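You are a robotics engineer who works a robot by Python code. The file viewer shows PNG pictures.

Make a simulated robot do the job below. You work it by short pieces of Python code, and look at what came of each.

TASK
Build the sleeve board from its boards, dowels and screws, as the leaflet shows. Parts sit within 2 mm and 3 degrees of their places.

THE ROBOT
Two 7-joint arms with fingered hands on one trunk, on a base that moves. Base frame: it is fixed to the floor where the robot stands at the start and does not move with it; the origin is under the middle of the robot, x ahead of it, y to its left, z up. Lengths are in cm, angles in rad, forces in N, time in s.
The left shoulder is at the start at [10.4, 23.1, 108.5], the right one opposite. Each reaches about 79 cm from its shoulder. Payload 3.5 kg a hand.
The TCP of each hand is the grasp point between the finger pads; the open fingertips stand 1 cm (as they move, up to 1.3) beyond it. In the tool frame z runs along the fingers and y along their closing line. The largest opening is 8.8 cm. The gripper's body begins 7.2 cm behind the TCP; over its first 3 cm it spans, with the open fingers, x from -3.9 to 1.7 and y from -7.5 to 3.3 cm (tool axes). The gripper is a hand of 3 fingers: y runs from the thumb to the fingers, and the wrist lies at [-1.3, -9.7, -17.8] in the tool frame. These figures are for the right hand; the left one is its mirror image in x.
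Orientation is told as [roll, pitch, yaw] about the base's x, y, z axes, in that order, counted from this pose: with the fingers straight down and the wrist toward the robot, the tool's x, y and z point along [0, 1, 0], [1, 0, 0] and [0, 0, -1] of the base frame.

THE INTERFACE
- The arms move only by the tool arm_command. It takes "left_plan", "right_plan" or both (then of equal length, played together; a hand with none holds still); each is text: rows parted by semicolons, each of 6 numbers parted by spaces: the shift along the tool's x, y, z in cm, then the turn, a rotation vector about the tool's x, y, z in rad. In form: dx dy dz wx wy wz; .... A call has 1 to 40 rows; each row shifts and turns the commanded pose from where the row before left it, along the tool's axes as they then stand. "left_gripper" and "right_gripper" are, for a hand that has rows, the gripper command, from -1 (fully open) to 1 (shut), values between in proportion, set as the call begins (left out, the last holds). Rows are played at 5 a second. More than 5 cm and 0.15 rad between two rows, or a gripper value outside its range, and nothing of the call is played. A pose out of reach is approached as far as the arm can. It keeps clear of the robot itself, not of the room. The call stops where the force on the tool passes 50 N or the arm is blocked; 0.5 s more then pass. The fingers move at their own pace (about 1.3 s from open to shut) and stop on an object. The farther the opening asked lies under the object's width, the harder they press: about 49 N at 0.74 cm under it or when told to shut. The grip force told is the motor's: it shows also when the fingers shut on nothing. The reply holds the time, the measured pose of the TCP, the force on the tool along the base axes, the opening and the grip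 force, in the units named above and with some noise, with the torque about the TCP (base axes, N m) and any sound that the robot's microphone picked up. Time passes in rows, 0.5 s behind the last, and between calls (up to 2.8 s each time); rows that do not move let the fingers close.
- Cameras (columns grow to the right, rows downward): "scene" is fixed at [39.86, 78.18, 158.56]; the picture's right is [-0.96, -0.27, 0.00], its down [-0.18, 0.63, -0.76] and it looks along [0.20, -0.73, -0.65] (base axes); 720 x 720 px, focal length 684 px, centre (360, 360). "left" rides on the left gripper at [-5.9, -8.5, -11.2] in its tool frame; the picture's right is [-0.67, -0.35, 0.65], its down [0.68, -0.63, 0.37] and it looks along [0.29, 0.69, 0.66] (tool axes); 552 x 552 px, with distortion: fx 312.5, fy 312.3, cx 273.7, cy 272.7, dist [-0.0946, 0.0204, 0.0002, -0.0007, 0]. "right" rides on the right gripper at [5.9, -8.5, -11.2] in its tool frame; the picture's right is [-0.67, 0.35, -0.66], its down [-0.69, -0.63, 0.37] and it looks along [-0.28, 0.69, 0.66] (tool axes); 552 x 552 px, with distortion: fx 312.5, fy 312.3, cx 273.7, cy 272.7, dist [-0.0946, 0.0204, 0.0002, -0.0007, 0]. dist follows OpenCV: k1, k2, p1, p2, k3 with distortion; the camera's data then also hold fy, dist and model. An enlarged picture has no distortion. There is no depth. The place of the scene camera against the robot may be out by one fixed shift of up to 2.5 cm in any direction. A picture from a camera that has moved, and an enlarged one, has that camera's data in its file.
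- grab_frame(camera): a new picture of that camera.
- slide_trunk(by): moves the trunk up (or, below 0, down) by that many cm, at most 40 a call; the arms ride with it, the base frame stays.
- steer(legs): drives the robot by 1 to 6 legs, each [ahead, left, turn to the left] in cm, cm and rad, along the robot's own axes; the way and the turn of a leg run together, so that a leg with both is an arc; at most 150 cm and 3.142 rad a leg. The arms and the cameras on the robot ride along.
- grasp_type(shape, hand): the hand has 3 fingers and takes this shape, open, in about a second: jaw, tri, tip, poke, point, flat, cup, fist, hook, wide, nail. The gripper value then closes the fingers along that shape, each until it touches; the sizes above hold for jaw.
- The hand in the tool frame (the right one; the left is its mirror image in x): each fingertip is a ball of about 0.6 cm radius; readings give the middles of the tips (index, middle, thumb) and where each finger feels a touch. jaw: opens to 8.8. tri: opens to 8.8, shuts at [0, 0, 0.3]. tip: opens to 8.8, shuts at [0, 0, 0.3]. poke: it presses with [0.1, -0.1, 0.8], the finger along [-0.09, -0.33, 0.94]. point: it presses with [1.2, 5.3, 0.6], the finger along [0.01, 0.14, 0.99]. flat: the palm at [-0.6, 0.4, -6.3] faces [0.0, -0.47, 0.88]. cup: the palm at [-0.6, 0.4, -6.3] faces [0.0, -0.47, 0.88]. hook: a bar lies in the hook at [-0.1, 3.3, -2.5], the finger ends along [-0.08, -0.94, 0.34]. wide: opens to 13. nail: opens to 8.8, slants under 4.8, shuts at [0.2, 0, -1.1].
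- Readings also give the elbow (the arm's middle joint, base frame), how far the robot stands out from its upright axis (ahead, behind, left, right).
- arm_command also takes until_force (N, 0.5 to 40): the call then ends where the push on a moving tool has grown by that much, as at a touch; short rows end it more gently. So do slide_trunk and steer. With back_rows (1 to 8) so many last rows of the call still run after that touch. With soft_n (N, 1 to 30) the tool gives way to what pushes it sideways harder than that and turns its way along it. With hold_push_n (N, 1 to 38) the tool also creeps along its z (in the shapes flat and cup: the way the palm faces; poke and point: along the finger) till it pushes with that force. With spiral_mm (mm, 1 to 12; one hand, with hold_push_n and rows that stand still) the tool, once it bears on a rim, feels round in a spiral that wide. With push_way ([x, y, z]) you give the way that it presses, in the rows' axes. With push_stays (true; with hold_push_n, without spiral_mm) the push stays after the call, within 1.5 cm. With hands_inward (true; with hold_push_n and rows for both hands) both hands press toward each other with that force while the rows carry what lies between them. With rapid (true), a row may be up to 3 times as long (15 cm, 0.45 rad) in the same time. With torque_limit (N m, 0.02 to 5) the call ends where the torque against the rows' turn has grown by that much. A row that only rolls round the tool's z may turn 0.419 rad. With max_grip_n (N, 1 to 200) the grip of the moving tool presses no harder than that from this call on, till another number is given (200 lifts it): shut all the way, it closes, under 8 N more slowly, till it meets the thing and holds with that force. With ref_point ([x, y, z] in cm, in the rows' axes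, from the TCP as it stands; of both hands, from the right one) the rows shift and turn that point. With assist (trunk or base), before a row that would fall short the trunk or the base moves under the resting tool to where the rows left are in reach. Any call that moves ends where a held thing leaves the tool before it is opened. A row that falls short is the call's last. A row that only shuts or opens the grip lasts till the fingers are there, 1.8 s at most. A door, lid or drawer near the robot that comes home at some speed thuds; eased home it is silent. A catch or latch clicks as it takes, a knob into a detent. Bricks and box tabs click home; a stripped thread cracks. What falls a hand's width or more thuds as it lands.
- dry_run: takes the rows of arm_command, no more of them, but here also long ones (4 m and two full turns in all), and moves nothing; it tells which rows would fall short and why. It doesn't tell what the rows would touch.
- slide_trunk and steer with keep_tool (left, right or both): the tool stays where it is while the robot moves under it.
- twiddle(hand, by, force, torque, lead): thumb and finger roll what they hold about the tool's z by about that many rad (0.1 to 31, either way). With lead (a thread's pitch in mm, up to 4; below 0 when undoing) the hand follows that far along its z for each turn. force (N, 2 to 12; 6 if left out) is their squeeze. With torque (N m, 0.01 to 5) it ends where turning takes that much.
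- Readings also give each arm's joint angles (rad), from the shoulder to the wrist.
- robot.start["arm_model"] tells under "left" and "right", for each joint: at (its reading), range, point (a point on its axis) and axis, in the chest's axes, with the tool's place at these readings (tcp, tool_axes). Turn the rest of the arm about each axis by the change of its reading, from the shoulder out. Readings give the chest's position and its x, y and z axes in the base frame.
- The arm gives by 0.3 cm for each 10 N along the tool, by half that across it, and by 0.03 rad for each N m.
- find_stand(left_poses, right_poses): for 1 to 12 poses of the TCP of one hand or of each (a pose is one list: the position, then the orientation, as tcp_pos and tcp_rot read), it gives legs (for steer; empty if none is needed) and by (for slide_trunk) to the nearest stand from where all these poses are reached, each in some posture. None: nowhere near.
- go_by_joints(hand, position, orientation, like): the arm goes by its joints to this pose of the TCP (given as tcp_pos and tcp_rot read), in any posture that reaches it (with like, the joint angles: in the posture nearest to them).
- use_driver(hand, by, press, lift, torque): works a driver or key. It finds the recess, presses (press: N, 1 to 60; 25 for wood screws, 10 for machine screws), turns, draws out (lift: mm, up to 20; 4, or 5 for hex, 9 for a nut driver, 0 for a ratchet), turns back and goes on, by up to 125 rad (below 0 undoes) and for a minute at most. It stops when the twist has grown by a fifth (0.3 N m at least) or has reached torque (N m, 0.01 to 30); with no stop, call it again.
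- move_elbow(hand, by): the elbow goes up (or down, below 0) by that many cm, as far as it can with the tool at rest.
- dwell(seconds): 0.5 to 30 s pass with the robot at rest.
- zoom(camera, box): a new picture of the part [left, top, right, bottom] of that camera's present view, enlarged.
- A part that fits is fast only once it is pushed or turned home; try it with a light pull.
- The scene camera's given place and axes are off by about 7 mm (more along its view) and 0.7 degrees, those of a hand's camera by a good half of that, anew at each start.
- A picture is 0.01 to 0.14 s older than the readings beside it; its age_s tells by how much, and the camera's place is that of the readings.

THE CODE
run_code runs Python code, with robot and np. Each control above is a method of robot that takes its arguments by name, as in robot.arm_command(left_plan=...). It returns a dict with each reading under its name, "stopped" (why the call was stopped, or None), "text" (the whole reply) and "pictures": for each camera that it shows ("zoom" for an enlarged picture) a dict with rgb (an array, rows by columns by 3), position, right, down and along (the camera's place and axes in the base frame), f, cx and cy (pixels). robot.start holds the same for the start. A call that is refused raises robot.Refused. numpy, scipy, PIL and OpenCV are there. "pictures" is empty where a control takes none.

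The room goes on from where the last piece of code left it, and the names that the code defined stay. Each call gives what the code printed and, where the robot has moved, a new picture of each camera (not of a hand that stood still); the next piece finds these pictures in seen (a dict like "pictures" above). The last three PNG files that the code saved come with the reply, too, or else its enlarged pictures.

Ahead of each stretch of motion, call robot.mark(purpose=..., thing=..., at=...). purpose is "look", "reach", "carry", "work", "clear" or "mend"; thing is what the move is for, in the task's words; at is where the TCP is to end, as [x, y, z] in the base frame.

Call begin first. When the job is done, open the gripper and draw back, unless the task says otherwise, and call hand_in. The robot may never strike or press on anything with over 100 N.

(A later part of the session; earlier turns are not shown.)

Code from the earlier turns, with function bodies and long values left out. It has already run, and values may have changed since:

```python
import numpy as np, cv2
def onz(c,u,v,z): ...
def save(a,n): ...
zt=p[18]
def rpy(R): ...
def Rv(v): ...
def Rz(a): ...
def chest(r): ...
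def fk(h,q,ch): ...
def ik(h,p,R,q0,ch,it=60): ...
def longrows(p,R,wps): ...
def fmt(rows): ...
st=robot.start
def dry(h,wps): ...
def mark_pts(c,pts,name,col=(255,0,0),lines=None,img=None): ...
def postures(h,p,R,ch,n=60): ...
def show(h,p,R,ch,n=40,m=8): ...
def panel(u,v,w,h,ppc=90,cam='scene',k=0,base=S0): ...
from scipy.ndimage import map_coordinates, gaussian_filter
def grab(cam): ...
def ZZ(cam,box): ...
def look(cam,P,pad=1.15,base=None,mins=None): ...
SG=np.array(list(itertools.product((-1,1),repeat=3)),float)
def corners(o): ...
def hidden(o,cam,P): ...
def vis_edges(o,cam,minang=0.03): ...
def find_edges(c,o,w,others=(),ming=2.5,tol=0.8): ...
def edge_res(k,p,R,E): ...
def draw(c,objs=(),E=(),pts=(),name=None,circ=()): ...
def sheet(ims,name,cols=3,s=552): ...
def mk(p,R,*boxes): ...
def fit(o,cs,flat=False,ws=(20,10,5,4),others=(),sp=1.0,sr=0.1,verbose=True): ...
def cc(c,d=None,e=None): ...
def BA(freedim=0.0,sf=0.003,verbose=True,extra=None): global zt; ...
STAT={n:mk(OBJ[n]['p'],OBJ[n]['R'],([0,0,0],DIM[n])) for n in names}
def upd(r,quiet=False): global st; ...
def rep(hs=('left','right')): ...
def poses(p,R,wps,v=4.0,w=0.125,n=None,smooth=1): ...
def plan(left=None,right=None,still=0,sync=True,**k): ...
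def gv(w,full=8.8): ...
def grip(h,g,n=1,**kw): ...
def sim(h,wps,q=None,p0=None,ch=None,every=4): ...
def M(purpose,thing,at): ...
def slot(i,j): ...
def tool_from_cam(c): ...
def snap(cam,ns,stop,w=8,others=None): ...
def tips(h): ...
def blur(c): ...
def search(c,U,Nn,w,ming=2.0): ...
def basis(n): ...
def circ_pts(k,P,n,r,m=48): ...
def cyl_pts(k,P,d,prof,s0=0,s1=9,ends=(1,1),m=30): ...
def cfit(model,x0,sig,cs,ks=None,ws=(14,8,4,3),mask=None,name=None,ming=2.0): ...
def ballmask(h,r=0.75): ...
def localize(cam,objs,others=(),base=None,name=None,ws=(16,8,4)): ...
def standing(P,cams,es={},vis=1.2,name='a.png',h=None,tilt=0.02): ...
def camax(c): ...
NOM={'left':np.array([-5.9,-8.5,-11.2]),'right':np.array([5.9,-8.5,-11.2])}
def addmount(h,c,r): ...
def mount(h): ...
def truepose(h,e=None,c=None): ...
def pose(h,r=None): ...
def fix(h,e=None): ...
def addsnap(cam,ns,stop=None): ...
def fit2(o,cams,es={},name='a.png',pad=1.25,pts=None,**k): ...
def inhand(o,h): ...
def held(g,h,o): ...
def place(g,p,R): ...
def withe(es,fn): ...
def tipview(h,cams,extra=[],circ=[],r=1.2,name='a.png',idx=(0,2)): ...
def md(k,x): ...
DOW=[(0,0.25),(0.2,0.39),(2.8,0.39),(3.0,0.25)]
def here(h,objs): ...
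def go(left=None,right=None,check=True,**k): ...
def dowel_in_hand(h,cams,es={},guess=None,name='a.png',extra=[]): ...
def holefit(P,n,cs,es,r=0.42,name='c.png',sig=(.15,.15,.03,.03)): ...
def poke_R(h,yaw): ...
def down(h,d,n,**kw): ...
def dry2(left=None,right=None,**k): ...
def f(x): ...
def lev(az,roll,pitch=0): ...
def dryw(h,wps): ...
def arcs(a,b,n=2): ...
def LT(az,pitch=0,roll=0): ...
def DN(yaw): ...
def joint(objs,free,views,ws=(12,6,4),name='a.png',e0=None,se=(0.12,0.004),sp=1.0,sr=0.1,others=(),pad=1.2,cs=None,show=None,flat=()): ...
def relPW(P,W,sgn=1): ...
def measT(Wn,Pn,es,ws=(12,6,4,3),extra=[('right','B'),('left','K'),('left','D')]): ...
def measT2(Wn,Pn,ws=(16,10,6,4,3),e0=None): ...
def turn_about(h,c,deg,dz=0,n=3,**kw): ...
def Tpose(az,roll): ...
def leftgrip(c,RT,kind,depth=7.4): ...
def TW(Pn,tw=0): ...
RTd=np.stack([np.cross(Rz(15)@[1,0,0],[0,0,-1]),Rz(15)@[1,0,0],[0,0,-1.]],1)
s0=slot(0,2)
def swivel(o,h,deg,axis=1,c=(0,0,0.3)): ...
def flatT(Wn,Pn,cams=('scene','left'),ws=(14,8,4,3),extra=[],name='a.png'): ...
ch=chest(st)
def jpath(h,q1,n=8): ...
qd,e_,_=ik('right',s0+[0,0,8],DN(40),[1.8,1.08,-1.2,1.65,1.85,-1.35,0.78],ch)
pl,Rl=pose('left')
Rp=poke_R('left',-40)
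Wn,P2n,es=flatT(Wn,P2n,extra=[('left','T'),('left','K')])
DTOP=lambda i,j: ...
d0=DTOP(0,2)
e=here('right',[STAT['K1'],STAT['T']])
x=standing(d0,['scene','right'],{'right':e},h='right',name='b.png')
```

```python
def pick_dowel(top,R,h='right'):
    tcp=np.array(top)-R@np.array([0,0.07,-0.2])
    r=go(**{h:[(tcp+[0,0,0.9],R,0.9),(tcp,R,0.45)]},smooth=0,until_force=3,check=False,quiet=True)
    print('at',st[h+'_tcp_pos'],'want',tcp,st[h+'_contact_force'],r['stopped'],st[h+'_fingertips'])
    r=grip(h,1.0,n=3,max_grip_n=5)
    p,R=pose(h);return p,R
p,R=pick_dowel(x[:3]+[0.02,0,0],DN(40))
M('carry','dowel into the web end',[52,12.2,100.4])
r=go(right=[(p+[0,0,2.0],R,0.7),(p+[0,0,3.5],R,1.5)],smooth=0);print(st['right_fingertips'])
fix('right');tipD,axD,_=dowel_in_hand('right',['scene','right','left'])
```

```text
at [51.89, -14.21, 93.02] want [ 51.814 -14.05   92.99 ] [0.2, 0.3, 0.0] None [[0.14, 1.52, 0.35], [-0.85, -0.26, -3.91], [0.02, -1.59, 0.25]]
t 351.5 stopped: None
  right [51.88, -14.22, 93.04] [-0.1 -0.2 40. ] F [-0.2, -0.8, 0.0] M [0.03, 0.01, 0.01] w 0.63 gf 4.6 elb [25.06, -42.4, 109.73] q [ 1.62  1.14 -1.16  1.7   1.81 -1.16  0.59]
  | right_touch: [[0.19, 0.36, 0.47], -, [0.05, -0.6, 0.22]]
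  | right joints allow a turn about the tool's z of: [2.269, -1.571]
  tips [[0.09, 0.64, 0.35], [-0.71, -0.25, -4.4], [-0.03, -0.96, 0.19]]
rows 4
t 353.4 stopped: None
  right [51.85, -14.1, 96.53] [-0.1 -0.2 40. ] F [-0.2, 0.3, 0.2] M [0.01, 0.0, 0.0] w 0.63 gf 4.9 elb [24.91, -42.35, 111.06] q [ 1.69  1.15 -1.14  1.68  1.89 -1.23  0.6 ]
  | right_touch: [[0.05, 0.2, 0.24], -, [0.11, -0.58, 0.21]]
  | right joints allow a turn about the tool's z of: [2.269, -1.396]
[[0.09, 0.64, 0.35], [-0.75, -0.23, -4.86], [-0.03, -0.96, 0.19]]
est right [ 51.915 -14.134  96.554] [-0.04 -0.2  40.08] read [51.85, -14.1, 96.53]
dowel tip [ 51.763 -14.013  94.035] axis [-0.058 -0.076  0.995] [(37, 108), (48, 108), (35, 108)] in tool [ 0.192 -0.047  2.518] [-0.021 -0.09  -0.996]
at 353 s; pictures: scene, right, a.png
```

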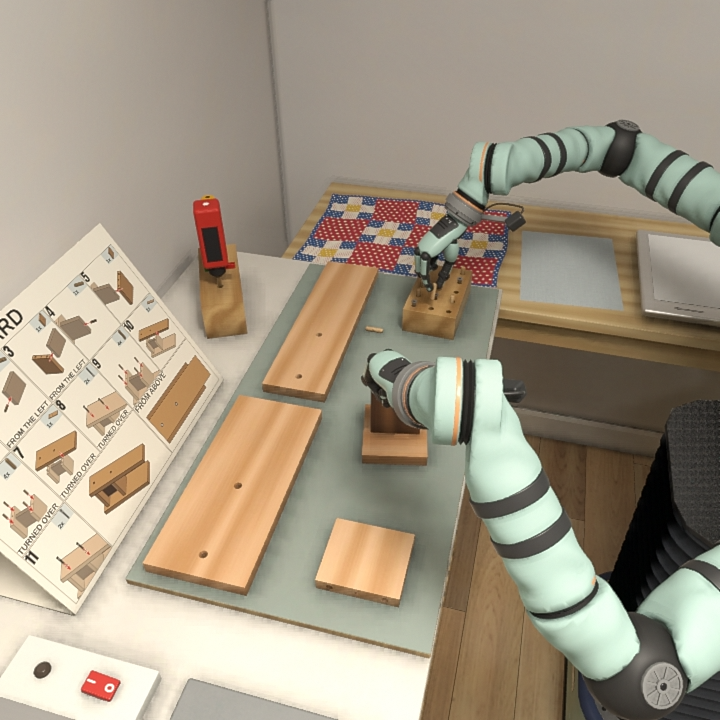

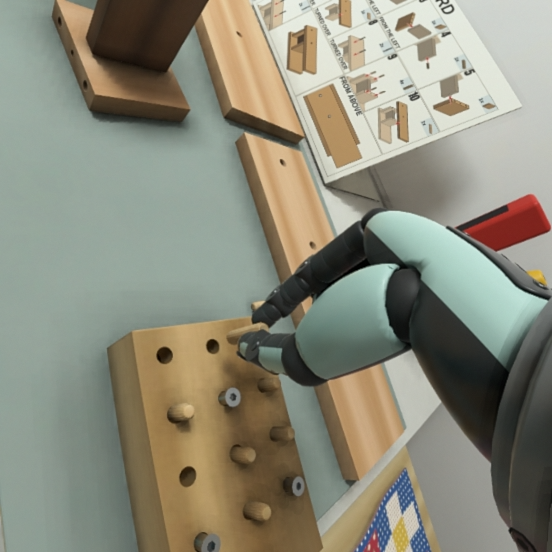

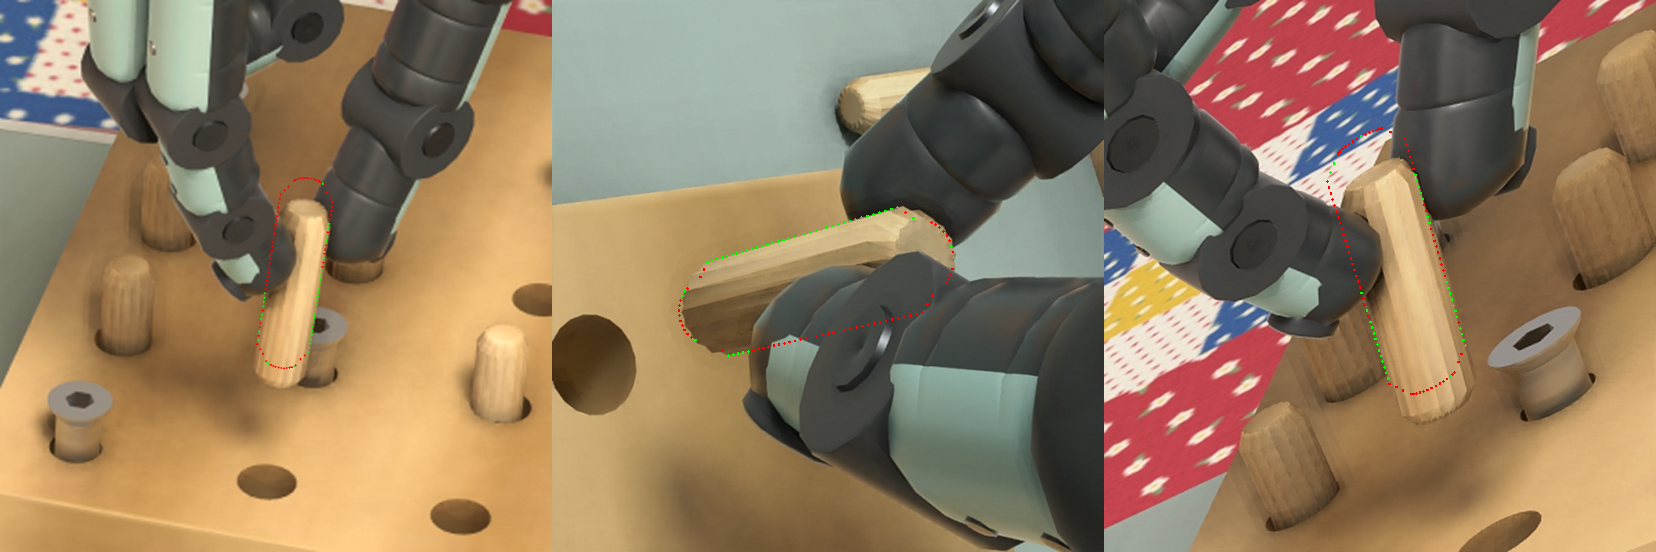

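```python
src='''
def dih(h,cams,es={},guess=None,name='a.png',extra=[],cs=None,s1=2.95):
    p,R=pose(h);tip,d=guess if guess is not None else (p+R@np.array([0.1,0,2.8]),-R[:,2]);u,v,_=basis(d)
    cs=cs or [look(c,[tip+d*a+s*0.6 for s in SG for a in (0,3)]+list(extra),mins=50) for c in cams];ks=[cc(c,None,es.get(c['cam'])) for c in cs]
    md=lambda k,x:cyl_pts(k,x[:3],d+x[3]*u+x[4]*v,DOW,0.05,s1,(1,1),m=40);bm=ballmask(h,0.7);mask=lambda i,k,X:bm(k,X)
    x0,_,_=cfit(md,np.r_[tip,0,0],[.3,.3,.3,.1,.1],cs,ks,ws=(30,20,12,6),mask=mask);best=None
    for s in (0,-0.35,-0.17,0.17,0.35):
        x1=x0.copy();x1[:3]+=s*(d+x0[3]*u+x0[4]*v)
        x,info,ims=cfit(md,x1,[.3,.3,.3,.1,.1],cs,ks,ws=(12,8,5,3),mask=mask);sc=sum(i[0] for i in info)
        if best is None or sc>best[0]: best=(sc,x,info,ims)
    sc,x,info,ims=best
    if name: sheet(ims,name,3)
    dd=d+x[3]*u+x[4]*v;dd/=np.linalg.norm(dd);print('dowel tip',x[:3],'axis',dd,info,'in tool',R.T@(x[:3]-p),R.T@dd);return x[:3],dd,cs
def upright(h,tip,ax,to,n=(0,0,1),yaw=0):
    """hand pose that puts the held dowel's tip at `to` with its axis along n"""
    p,R=pose(h);n=np.array(n,float);c=np.cross(ax,n);Q=Rz(yaw)@(Rv(c/np.linalg.norm(c)*np.arcsin(np.linalg.norm(c))) if np.linalg.norm(c)>1e-6 else np.eye(3))
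    return np.array(to)-Q@(tip-p),Q@R
'''
open('lib9.py','w').write(src);exec(src)
tipD,axD,_=dih('right',['scene','right','left'],guess=(tipD,axD),name='b.png')
HW=Wn['p']-Wn['R'][:,1]*4.5;print(HW)
t=upright('right',tipD,axD,HW+[0,0,0.6]);p,R=pose('right');gD=(R.T@(tipD-p),R.T@axD)
r=go(right=[(p+[0,3,4.5],R),(t[0]+[0,-4,1.6],t[1]),(t[0]+[0,0,0.3],t[1],2.5),(t[0],t[1],1)])
e=here('right',[Wn,P2n,STAT['B']]);p,R=pose('right')
tipD,axD,cs=dih('right',['right','left'],{'right':e,'left':es['left']},guess=(p+R@gD[0],R@gD[1]),extra=[HW+[0,0,-.5]])
hh=holefit(HW,[0,0,1],cs,{'right':e,'left':es['left']});print('offset',tipD-hh)
```

```text
dowel tip [ 51.793 -13.986  93.678] axis [-0.067 -0.077  0.995] [(60, 108), (42, 108), (49, 108)] in tool [ 0.193 -0.008  2.875] [-0.016 -0.097 -0.995]
[52.001 12.206 97.949]
rows 11
t 356.7 stopped: None
  right [52.62, 12.35, 101.34] [-1.   5.5 40.1] F [-0.3, -0.5, -0.3] M [0.0, -0.03, -0.02] w 0.63 gf 5.0 elb [30.26, -16.8, 114.96] q [ 2.08  0.33 -1.24  0.93  1.95 -1.46  0.8 ]
  | right_touch: [[0.13, 0.21, 0.31], -, [-0.05, -0.62, 0.15]]
  | right joints allow a turn about the tool's z of: [0.698, -0.524]
loc right [ 0.045 -0.024 -0.086] [2.7 2.9 1.4] edges [8, 5, 4] med 0.23
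est right [ 52.474  12.331 101.387] [-0.98  5.36 40.09] read [52.62, 12.35, 101.34]
dowel tip [52.29  12.235 98.768] axis [0.026 0.025 0.999] [(34, 108), (48, 108)] in tool [0.09  0.043 2.625] [-0.014 -0.058 -0.998]
hole [51.942 12.192 98.061  0.426] [(27, 48), (5, 48)]
offset [0.348 0.044 0.707]
at 357 s; pictures: scene, right, b.png, a.png, c.png
```

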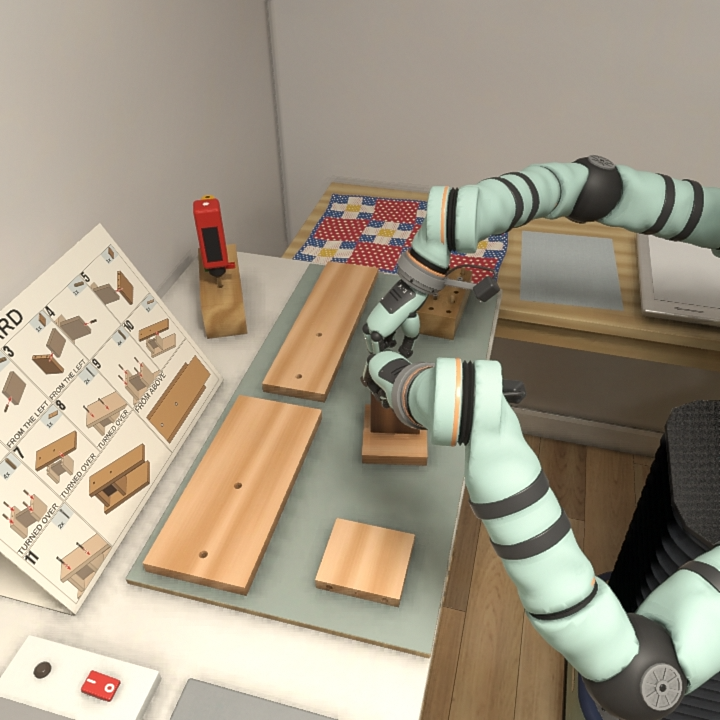

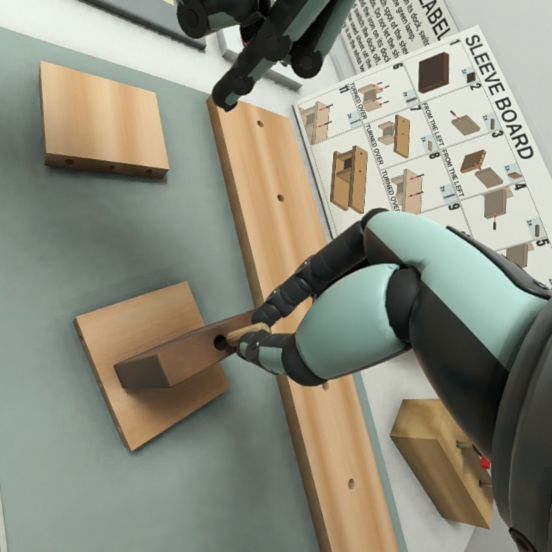

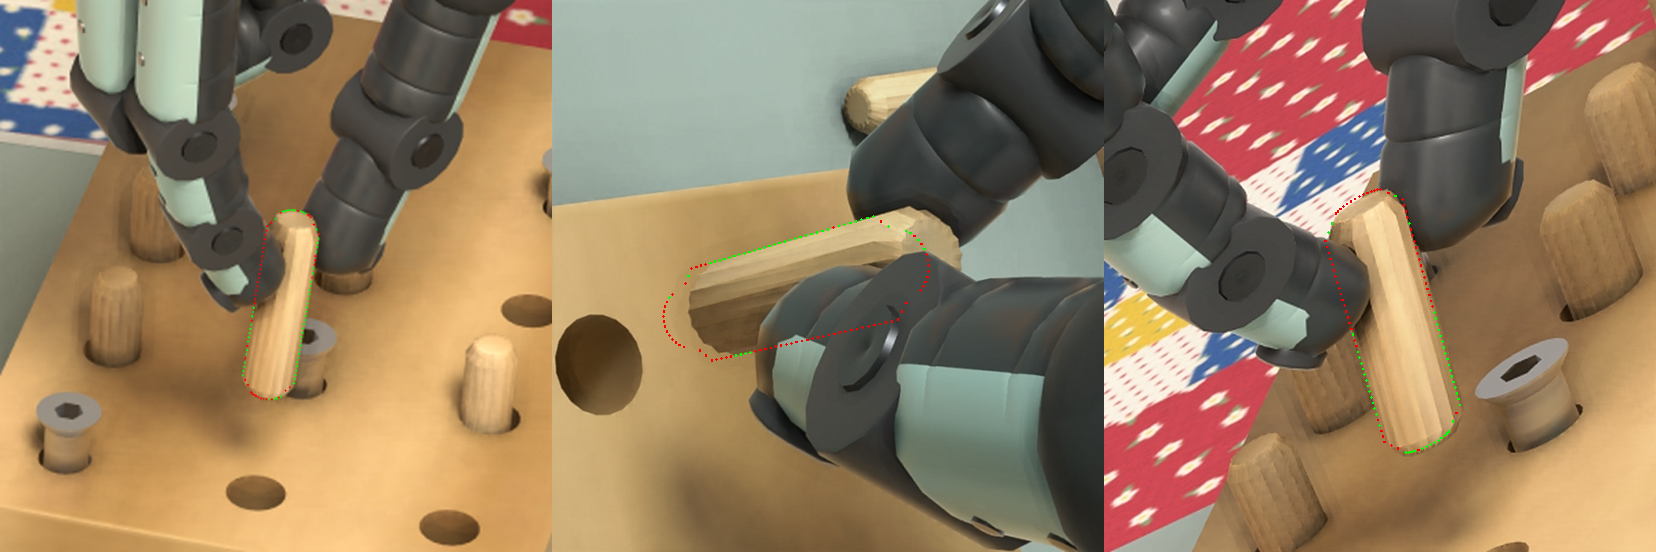

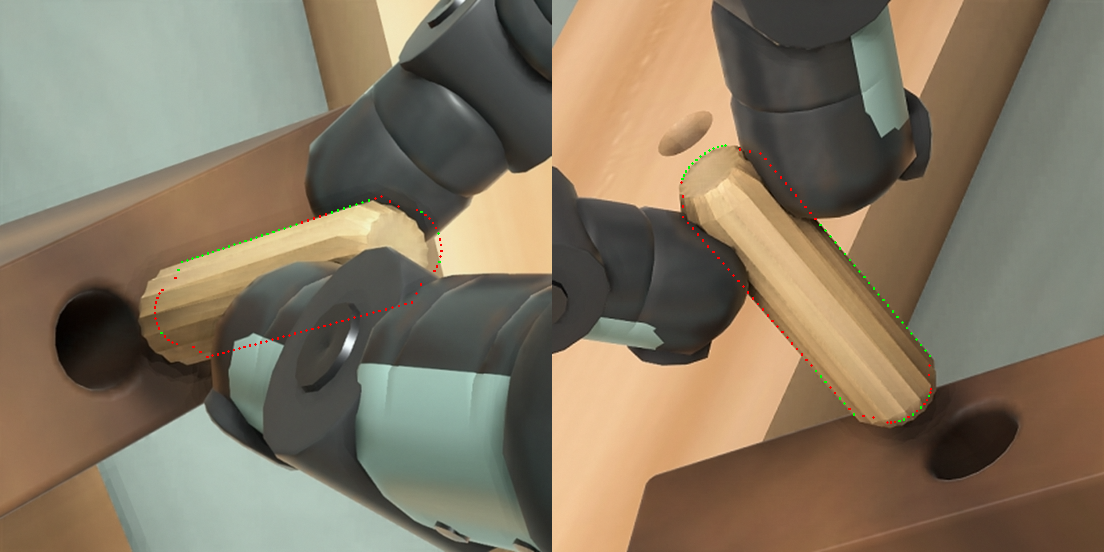

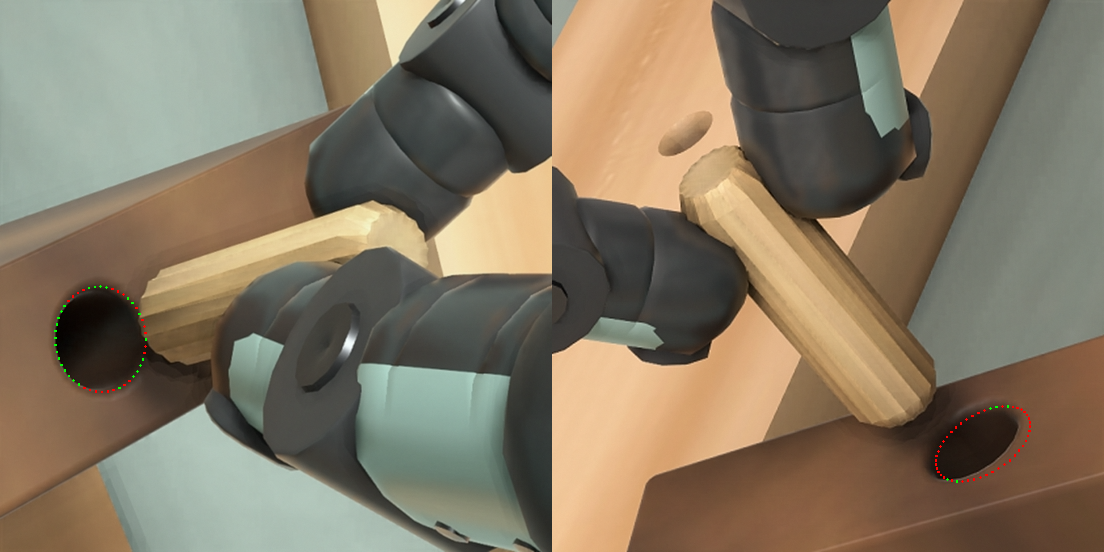

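```python
def loc2(objs,views,ws=(10,6,4,3),name=None):
    O,es=joint(objs,[],views,ws=ws,se=(0.1,0.003),name=name,show=list(objs));return es
es=loc2({'W':Wn,'P':P2n,'B':STAT['B'],'T':STAT['T'],'K':STAT['K1'],'P1':STAT['P1']},[('left','W'),('left','P'),('left','T'),('left','K'),('right','W'),('right','P'),('right','P1'),('right','B')],name='b.png')
fix('right',es['right']);p,R=pose('right')
tipD,axD,cs=dih('right',['right','left'],es,guess=(tipD,axD),extra=[HW+[0,0,-.5]])
hh=holefit(HW,[0,0,1],cs,es);print('offset',tipD-hh)
```

```text
e left [0.06  0.105 0.064] [ 0.9 -0.6 -2. ]
 e right [ 0.088 -0.023 -0.097] [3.1 1.5 1.2]
  [('l:W', 9, 0.67), ('l:P', 9, 0.69), ('l:T', 7, 0.27), ('l:K', 9, 0.63), ('r:W', 9, 0.39), ('r:P', 5, 0.22), ('r:P1', 9, 0.23), ('r:B', 4, 0.16)]
est right [ 52.483  12.328 101.41 ] [-0.92  5.41 40.14] read [52.62, 12.35, 101.34]
dowel tip [52.294 12.217 98.325] axis [0.027 0.028 0.999] [(37, 108), (50, 108)] in tool [0.086 0.076 3.091] [-0.012 -0.056 -0.998]
hole [52.04  12.187 97.919  0.429] [(23, 48), (38, 48)]
offset [0.254 0.031 0.406]
at 357 s; pictures: b.png, a.png, c.png
```

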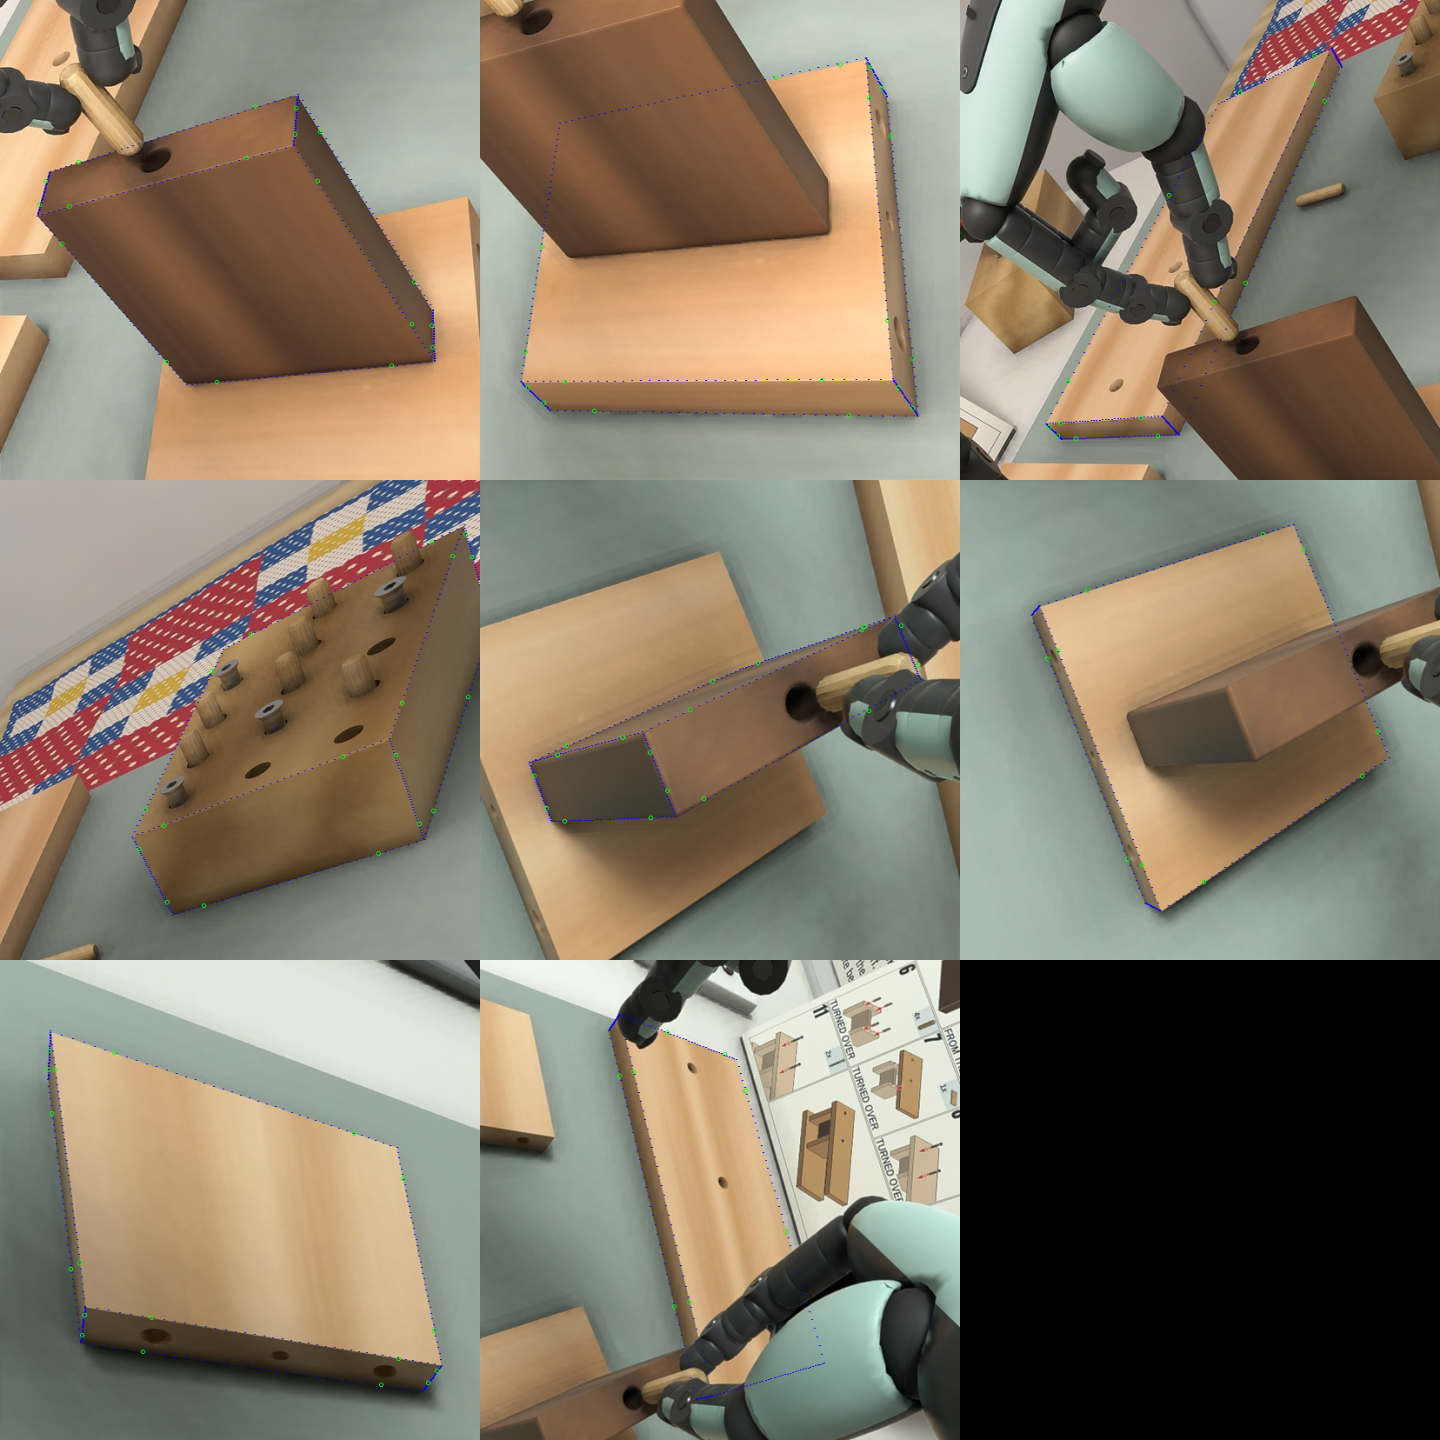

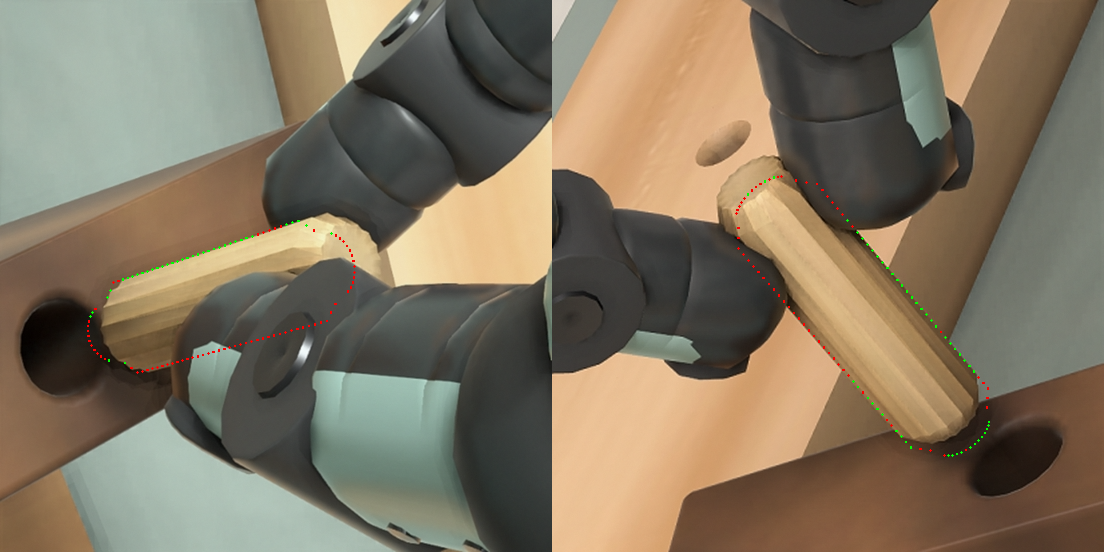

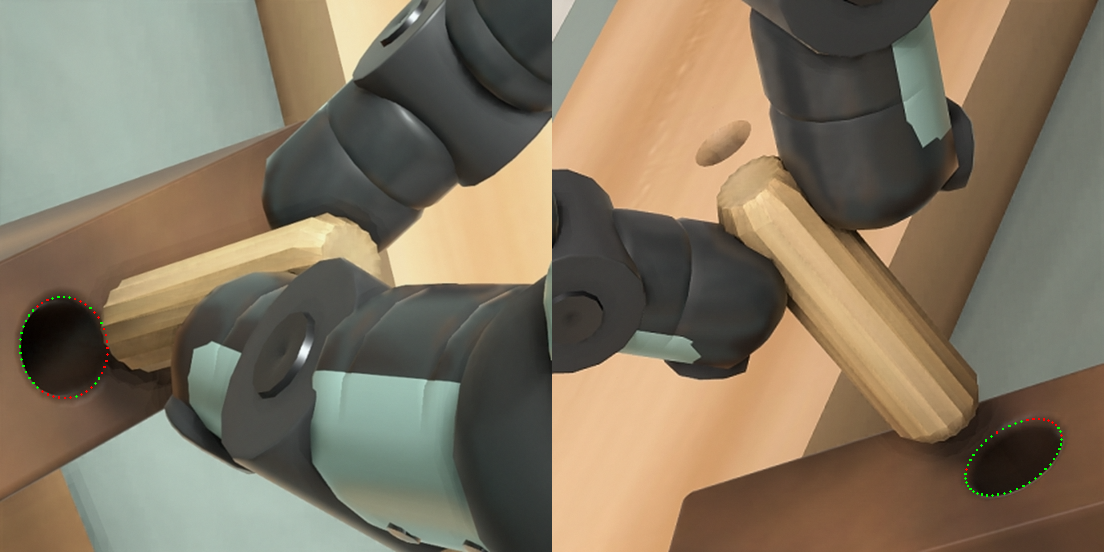

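```python
src='''
def gradscore(c,U,Nn,ok):
    G=blur(c);ok=ok&(U.min(1)>3)&(U.max(1)<G.shape[0]-4)
    if not ok.any(): return 0
    U,Nn=U[ok],Nn[ok];I=lambda X:np.stack([map_coordinates(G[...,k],[X[:,1],X[:,0]],order=1,mode='nearest') for k in range(3)],-1)
    return np.sqrt(np.linalg.norm(I(U+2*Nn)-I(U-2*Nn),axis=1)).sum()
def dih(h,cams,es={},guess=None,name='a.png',extra=[],cs=None,s1=2.95,ws=(30,20,12,6),br=0.6):
    p,R=pose(h);tip,d=guess if guess is not None else (p+R@np.array([0.1,0,2.8]),-R[:,2]);u,v,_=basis(d)
    cs=cs or [look(c,[tip+d*a+s*0.6 for s in SG for a in (0,3)]+list(extra),mins=50) for c in cams];ks=[cc(c,None,es.get(c['cam'])) for c in cs]
    md=lambda k,x:cyl_pts(k,x[:3],d+x[3]*u+x[4]*v,DOW,0.05,s1,(1,1),m=40);bm=ballmask(h,br);mask=lambda i,k,X:bm(k,X)
    ms=lambda k,x:cyl_pts(k,x[:3],d+x[3]*u+x[4]*v,DOW,0.3,2.7,(0,0),m=40)
    x0,_,_=cfit(ms,np.r_[tip,0,0],[.3,.3,.3,.1,.1],cs,ks,ws=ws,mask=mask);dd=d+x0[3]*u+x0[4]*v;dd/=np.linalg.norm(dd)
    x0[:3]-=dd*(dd@(x0[:3]-tip));S=np.arange(-0.6,0.6,0.015);sc=[]
    for s in S:
        x1=x0.copy();x1[:3]+=s*dd;t=0
        for c,k in zip(cs,ks):
            X,U,Nn=md(k,x1);t+=gradscore(c,U,Nn,bm(k,X))
        sc.append(t)
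    sc=gaussian_filter(np.array(sc),1.5);x0[:3]+=S[sc.argmax()]*dd
    x,info,ims=cfit(md,x0,[.05,.05,.05,.03,.03],cs,ks,ws=(5,3),mask=mask)
    if name: sheet(ims,name,3)
    dd=d+x[3]*u+x[4]*v;dd/=np.linalg.norm(dd);print('dowel tip',x[:3],'axis',dd,info,'in tool',R.T@(x[:3]-p),R.T@dd);return x[:3],dd,cs
'''
open('lib10.py','w').write(src);exec(src)
tipD,axD,cs=dih('right',['right','left'],es,guess=(tipD,axD),cs=cs);print('offset',tipD-hh)
```

```text
dowel tip [52.288 12.227 98.539] axis [0.039 0.025 0.999] [(48, 108), (40, 108)] in tool [0.095 0.057 2.877] [-0.022 -0.049 -0.999]
offset [0.247 0.04  0.621]
at 357 s; pictures: a.png
```

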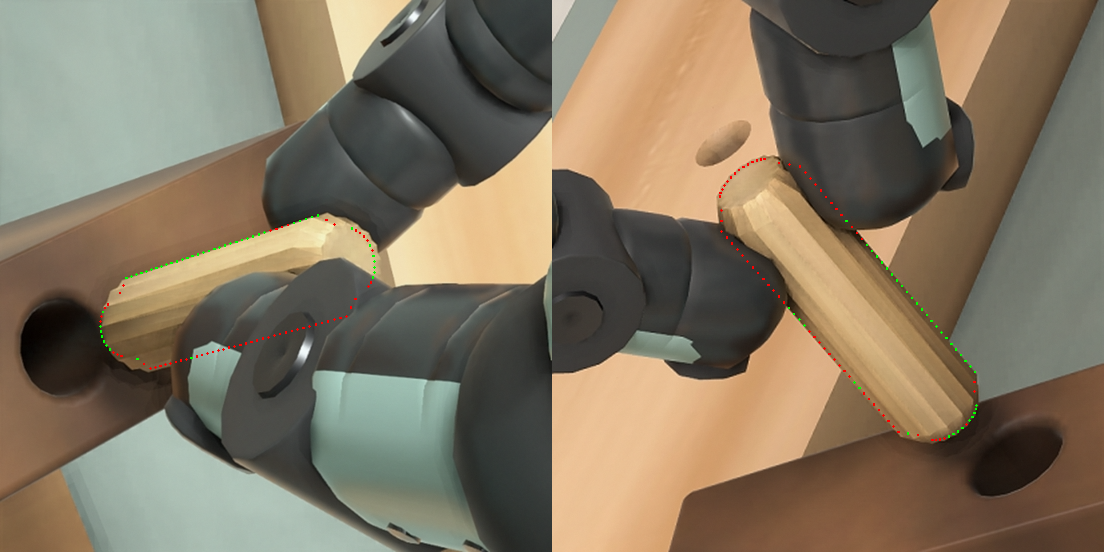

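```python
M('work','dowel into the web end',[52.1,12.2,100.3])
t=upright('right',tipD,axD,hh+[0,0,0.2]);p,R=pose('right');gD=(R.T@(tipD-p),R.T@axD)
r=go(right=[(t[0],t[1],0.2),(t[0]-[0,0,0.7],t[1],0.14)],smooth=0,w=0.03,until_force=2.5,check=False);print(st['right_fingertips'])
TREF=lambda:loc2({'W':Wn,'P':P2n,'B':STAT['B'],'T':STAT['T'],'P1':STAT['P1']},[('left','W'),('left','P'),('left','T'),('right','W'),('right','P'),('right','P1')])
es=TREF();fix('right',es['right']);p,R=pose('right')
tipD,axD,cs=dih('right',['right','left'],es,guess=(p+R@gD[0],R@gD[1]),ws=(16,10,6));print('offset',tipD-hh)
```

```text
rows 8
t 358.9 stopped: stopped in row 8 (right hand): the force on the tool changed by as much as was asked; the commanded pose now lies on the row's line, as far along as the tool got
  right [51.91, 12.34, 100.43] [-1.3  3.2 40. ] F [0.8, 0.5, 0.7] M [0.0, 0.0, 0.0] w 0.64 gf 5.4 elb [30.99, -18.76, 114.68] q [ 2.05  0.38 -1.25  1.07  1.87 -1.4   0.87]
  | right_touch: [[-0.05, 0.29, 0.38], -, [-0.02, -0.44, 0.15]]
  | right joints allow a turn about the tool's z of: [0.873, -0.698]
  | stopped in row 8 (right hand): the force on the tool changed by as much as was asked; the commanded pose now lies on the row's line, as far along as the tool got
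[[0.18, 0.71, 0.33], [-0.75, -0.23, -4.86], [0.09, -0.89, 0.23]]
 e left [0.035 0.192 0.128] [ 2.1  0.9 -3. ]
 e right [0.068 0.004 0.117] [-1.2  0.4  2.1]
  [('l:W', 9, 0.86), ('l:P', 8, 1.25), ('l:T', 6, 0.65), ('r:W', 9, 0.25), ('r:P', 5, 2.25), ('r:P1', 9, 0.22)]
est right [ 51.937  12.226 100.4  ] [-1.25  3.12 39.92] read [51.91, 12.34, 100.43]
dowel tip [51.975 12.181 97.693] axis [ 0.006 -0.006  1.   ] [(48, 108), (33, 108)] in tool [0.    0.148 2.704] [-0.031 -0.054 -0.998]
offset [-0.065 -0.006 -0.226]
at 364 s; pictures: scene, right, a.png
```

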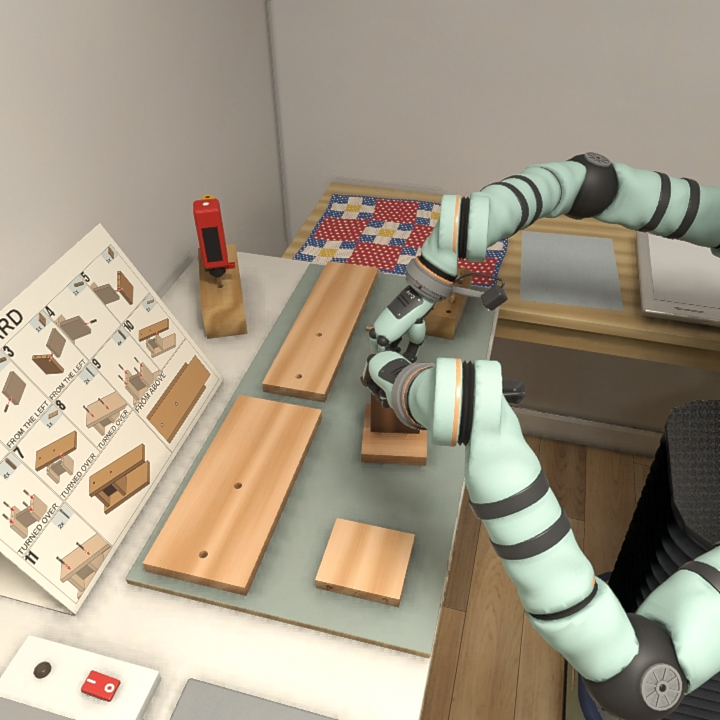

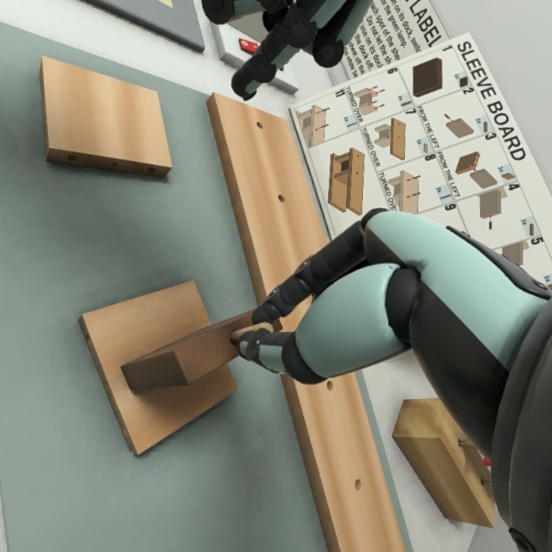

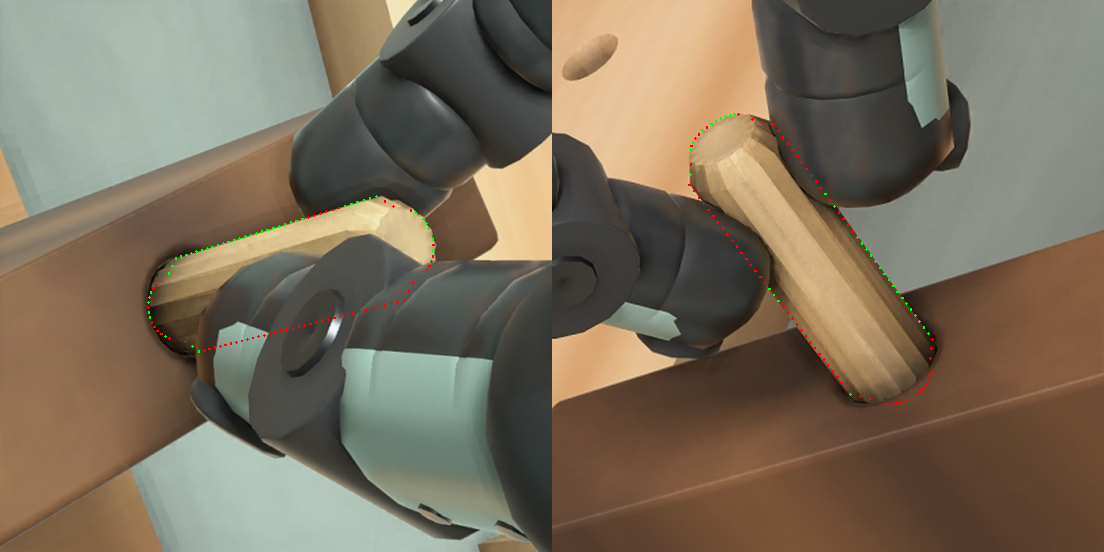

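```python
r=down('right',0.3,3);print(st['right_fingertips'])
p,R=pose('right');M('clear','dowel',[47,-3,106])
r=grip('right',gv(2.4,7.9),n=1,max_grip_n=20)
r=go(right=[(p+[0,0,2.2],R,1.2),(p+[-0.5,-3,4.5],R,3)],check=False,quiet=True)
pl,Rl=pose('left')
c1=look('left',[HW+[0,0,1.5]+s*2 for s in SG]);save(c1['rgb'],'a.png')
```

```text
[51.87, 12.3, 100.41] [0.3, -0.2, 0.0] [[-0.05, 0.29, 0.38], None, [-0.02, -0.44, 0.15]] [0.09, 0.32, 0.34] stopped in row 2 (right hand): the held thing left the tool; the commanded pose is now the measured one []
[[0.09, 0.32, 0.34], [-0.65, -0.29, -4.41], [-0.01, -0.8, 0.17]]
t 366.0 stopped: None
  right [51.87, 12.3, 100.41] [-1.3  3.2 39.9] F [0.1, -0.1, -0.4] M [0.01, -0.03, -0.03] w 2.41 gf 0.1 elb [30.99, -18.76, 114.68] q [ 2.05  0.39 -1.25  1.07  1.87 -1.4   0.87]
  | right joints allow a turn about the tool's z of: [0.873, -0.698]
  tips [[-0.02, 2.01, 0.42], [-0.73, -0.33, -3.81], [0.06, -1.95, 0.28]]
at 368 s; pictures: scene, right, a.png
```

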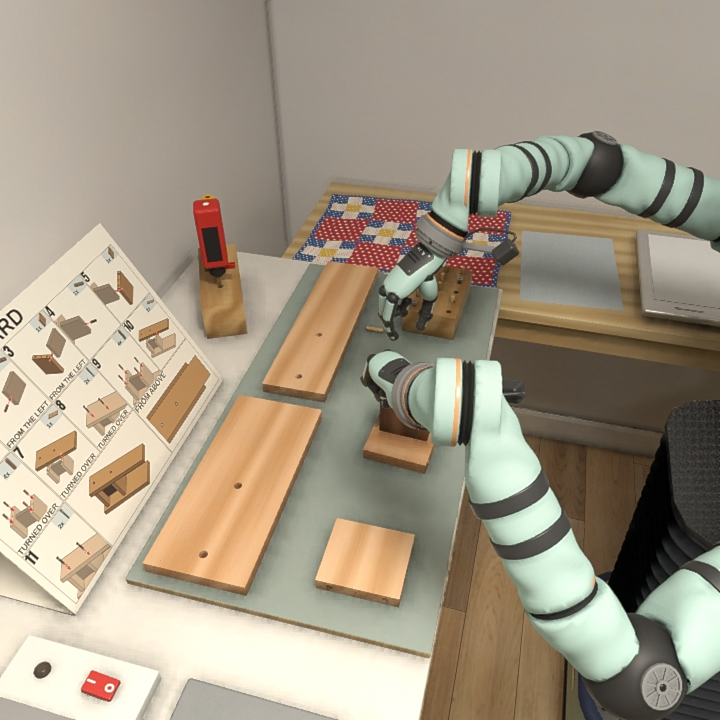

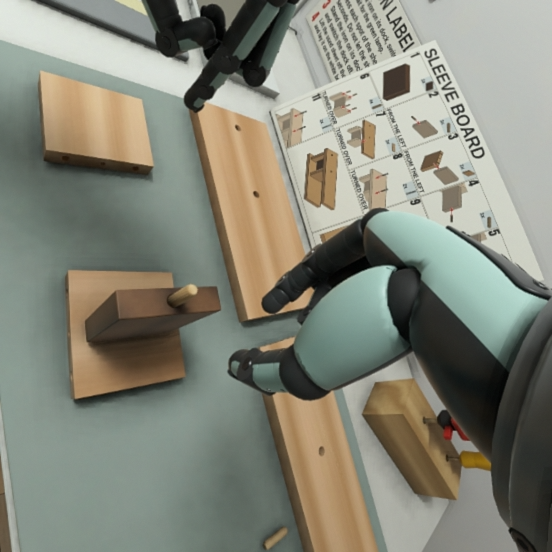

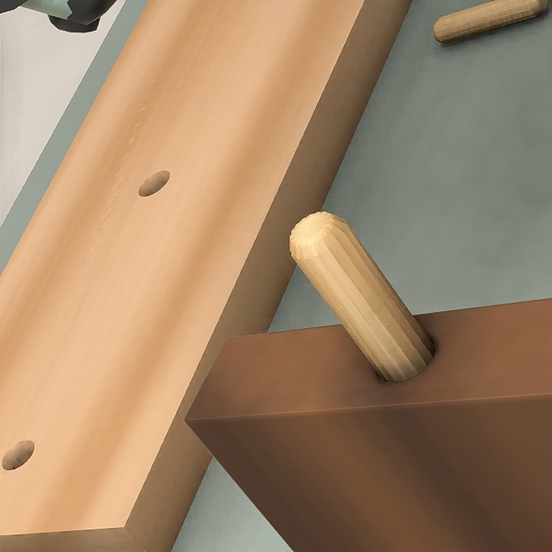

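```python
fix('right');fix('left')
cs0=grab('scene');k=cc(cs0)
pa=onz(k,363,455,zt+1.8);pb=onz(k,424,466,zt+1.8);print(pa,pb)
ang=np.degrees(np.arctan2(*(pa-pb)[[1,0]]));print(ang)
cen=(pa+pb)/2+Rz(ang)@[0,-5,0]
o=dict(P2n);o['p']=cen;o['R']=Rz(ang-15)@RTd
Wn,P2n,es=flatT(TW(o),o,cams=('scene','left','right'),ws=(30,20,12,6,4,3),extra=[('left','T'),('right','P1')])
```

```text
est right [ 51.451   9.188 104.908] [-1.24  3.16 40.03] read [51.45, 9.2, 104.93]
est left [ 51.001  23.169 104.572] [ -5.47 -19.12 -39.  ] read [51.01, 23.19, 104.56]
[55.162 18.068 88.975] [46.696 17.869 88.975]
1.3455628846177003
W [50.579 12.388 93.538] d [-0.467 -0.582  0.072] drot [ 0.09  0.1  -4.16] sd [0.007 0.012 0.018] [0.09 0.07 0.09]
P [50.587 12.393 88.065] d [-0.459 -0.577  0.   ] drot [-0.   -0.   -5.77] sd [0.005 0.009 1.   ] [5.73 5.73 0.05]
 e left [-0.081 -0.     0.033] [-0.8  2.2 -1.1]
 e right [-0.019  0.043 -0.06 ] [-0.3  3.3 -0.2]
  [('s:W', 4, 0.48), ('l:W', 9, 0.64), ('r:W', 9, 0.55), ('s:P', 7, 0.32), ('l:P', 9, 0.29), ('r:P', 5, 0.26), ('l:T', 7, 0.16), ('r:P1', 9, 0.21)]
post in web frame [ 0.018  5.472 -0.002] post normal in web [ 0.002  1.    -0.002] twist deg 1.61
yaws -4.42 -2.82
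at 368 s; pictures: a.png
```

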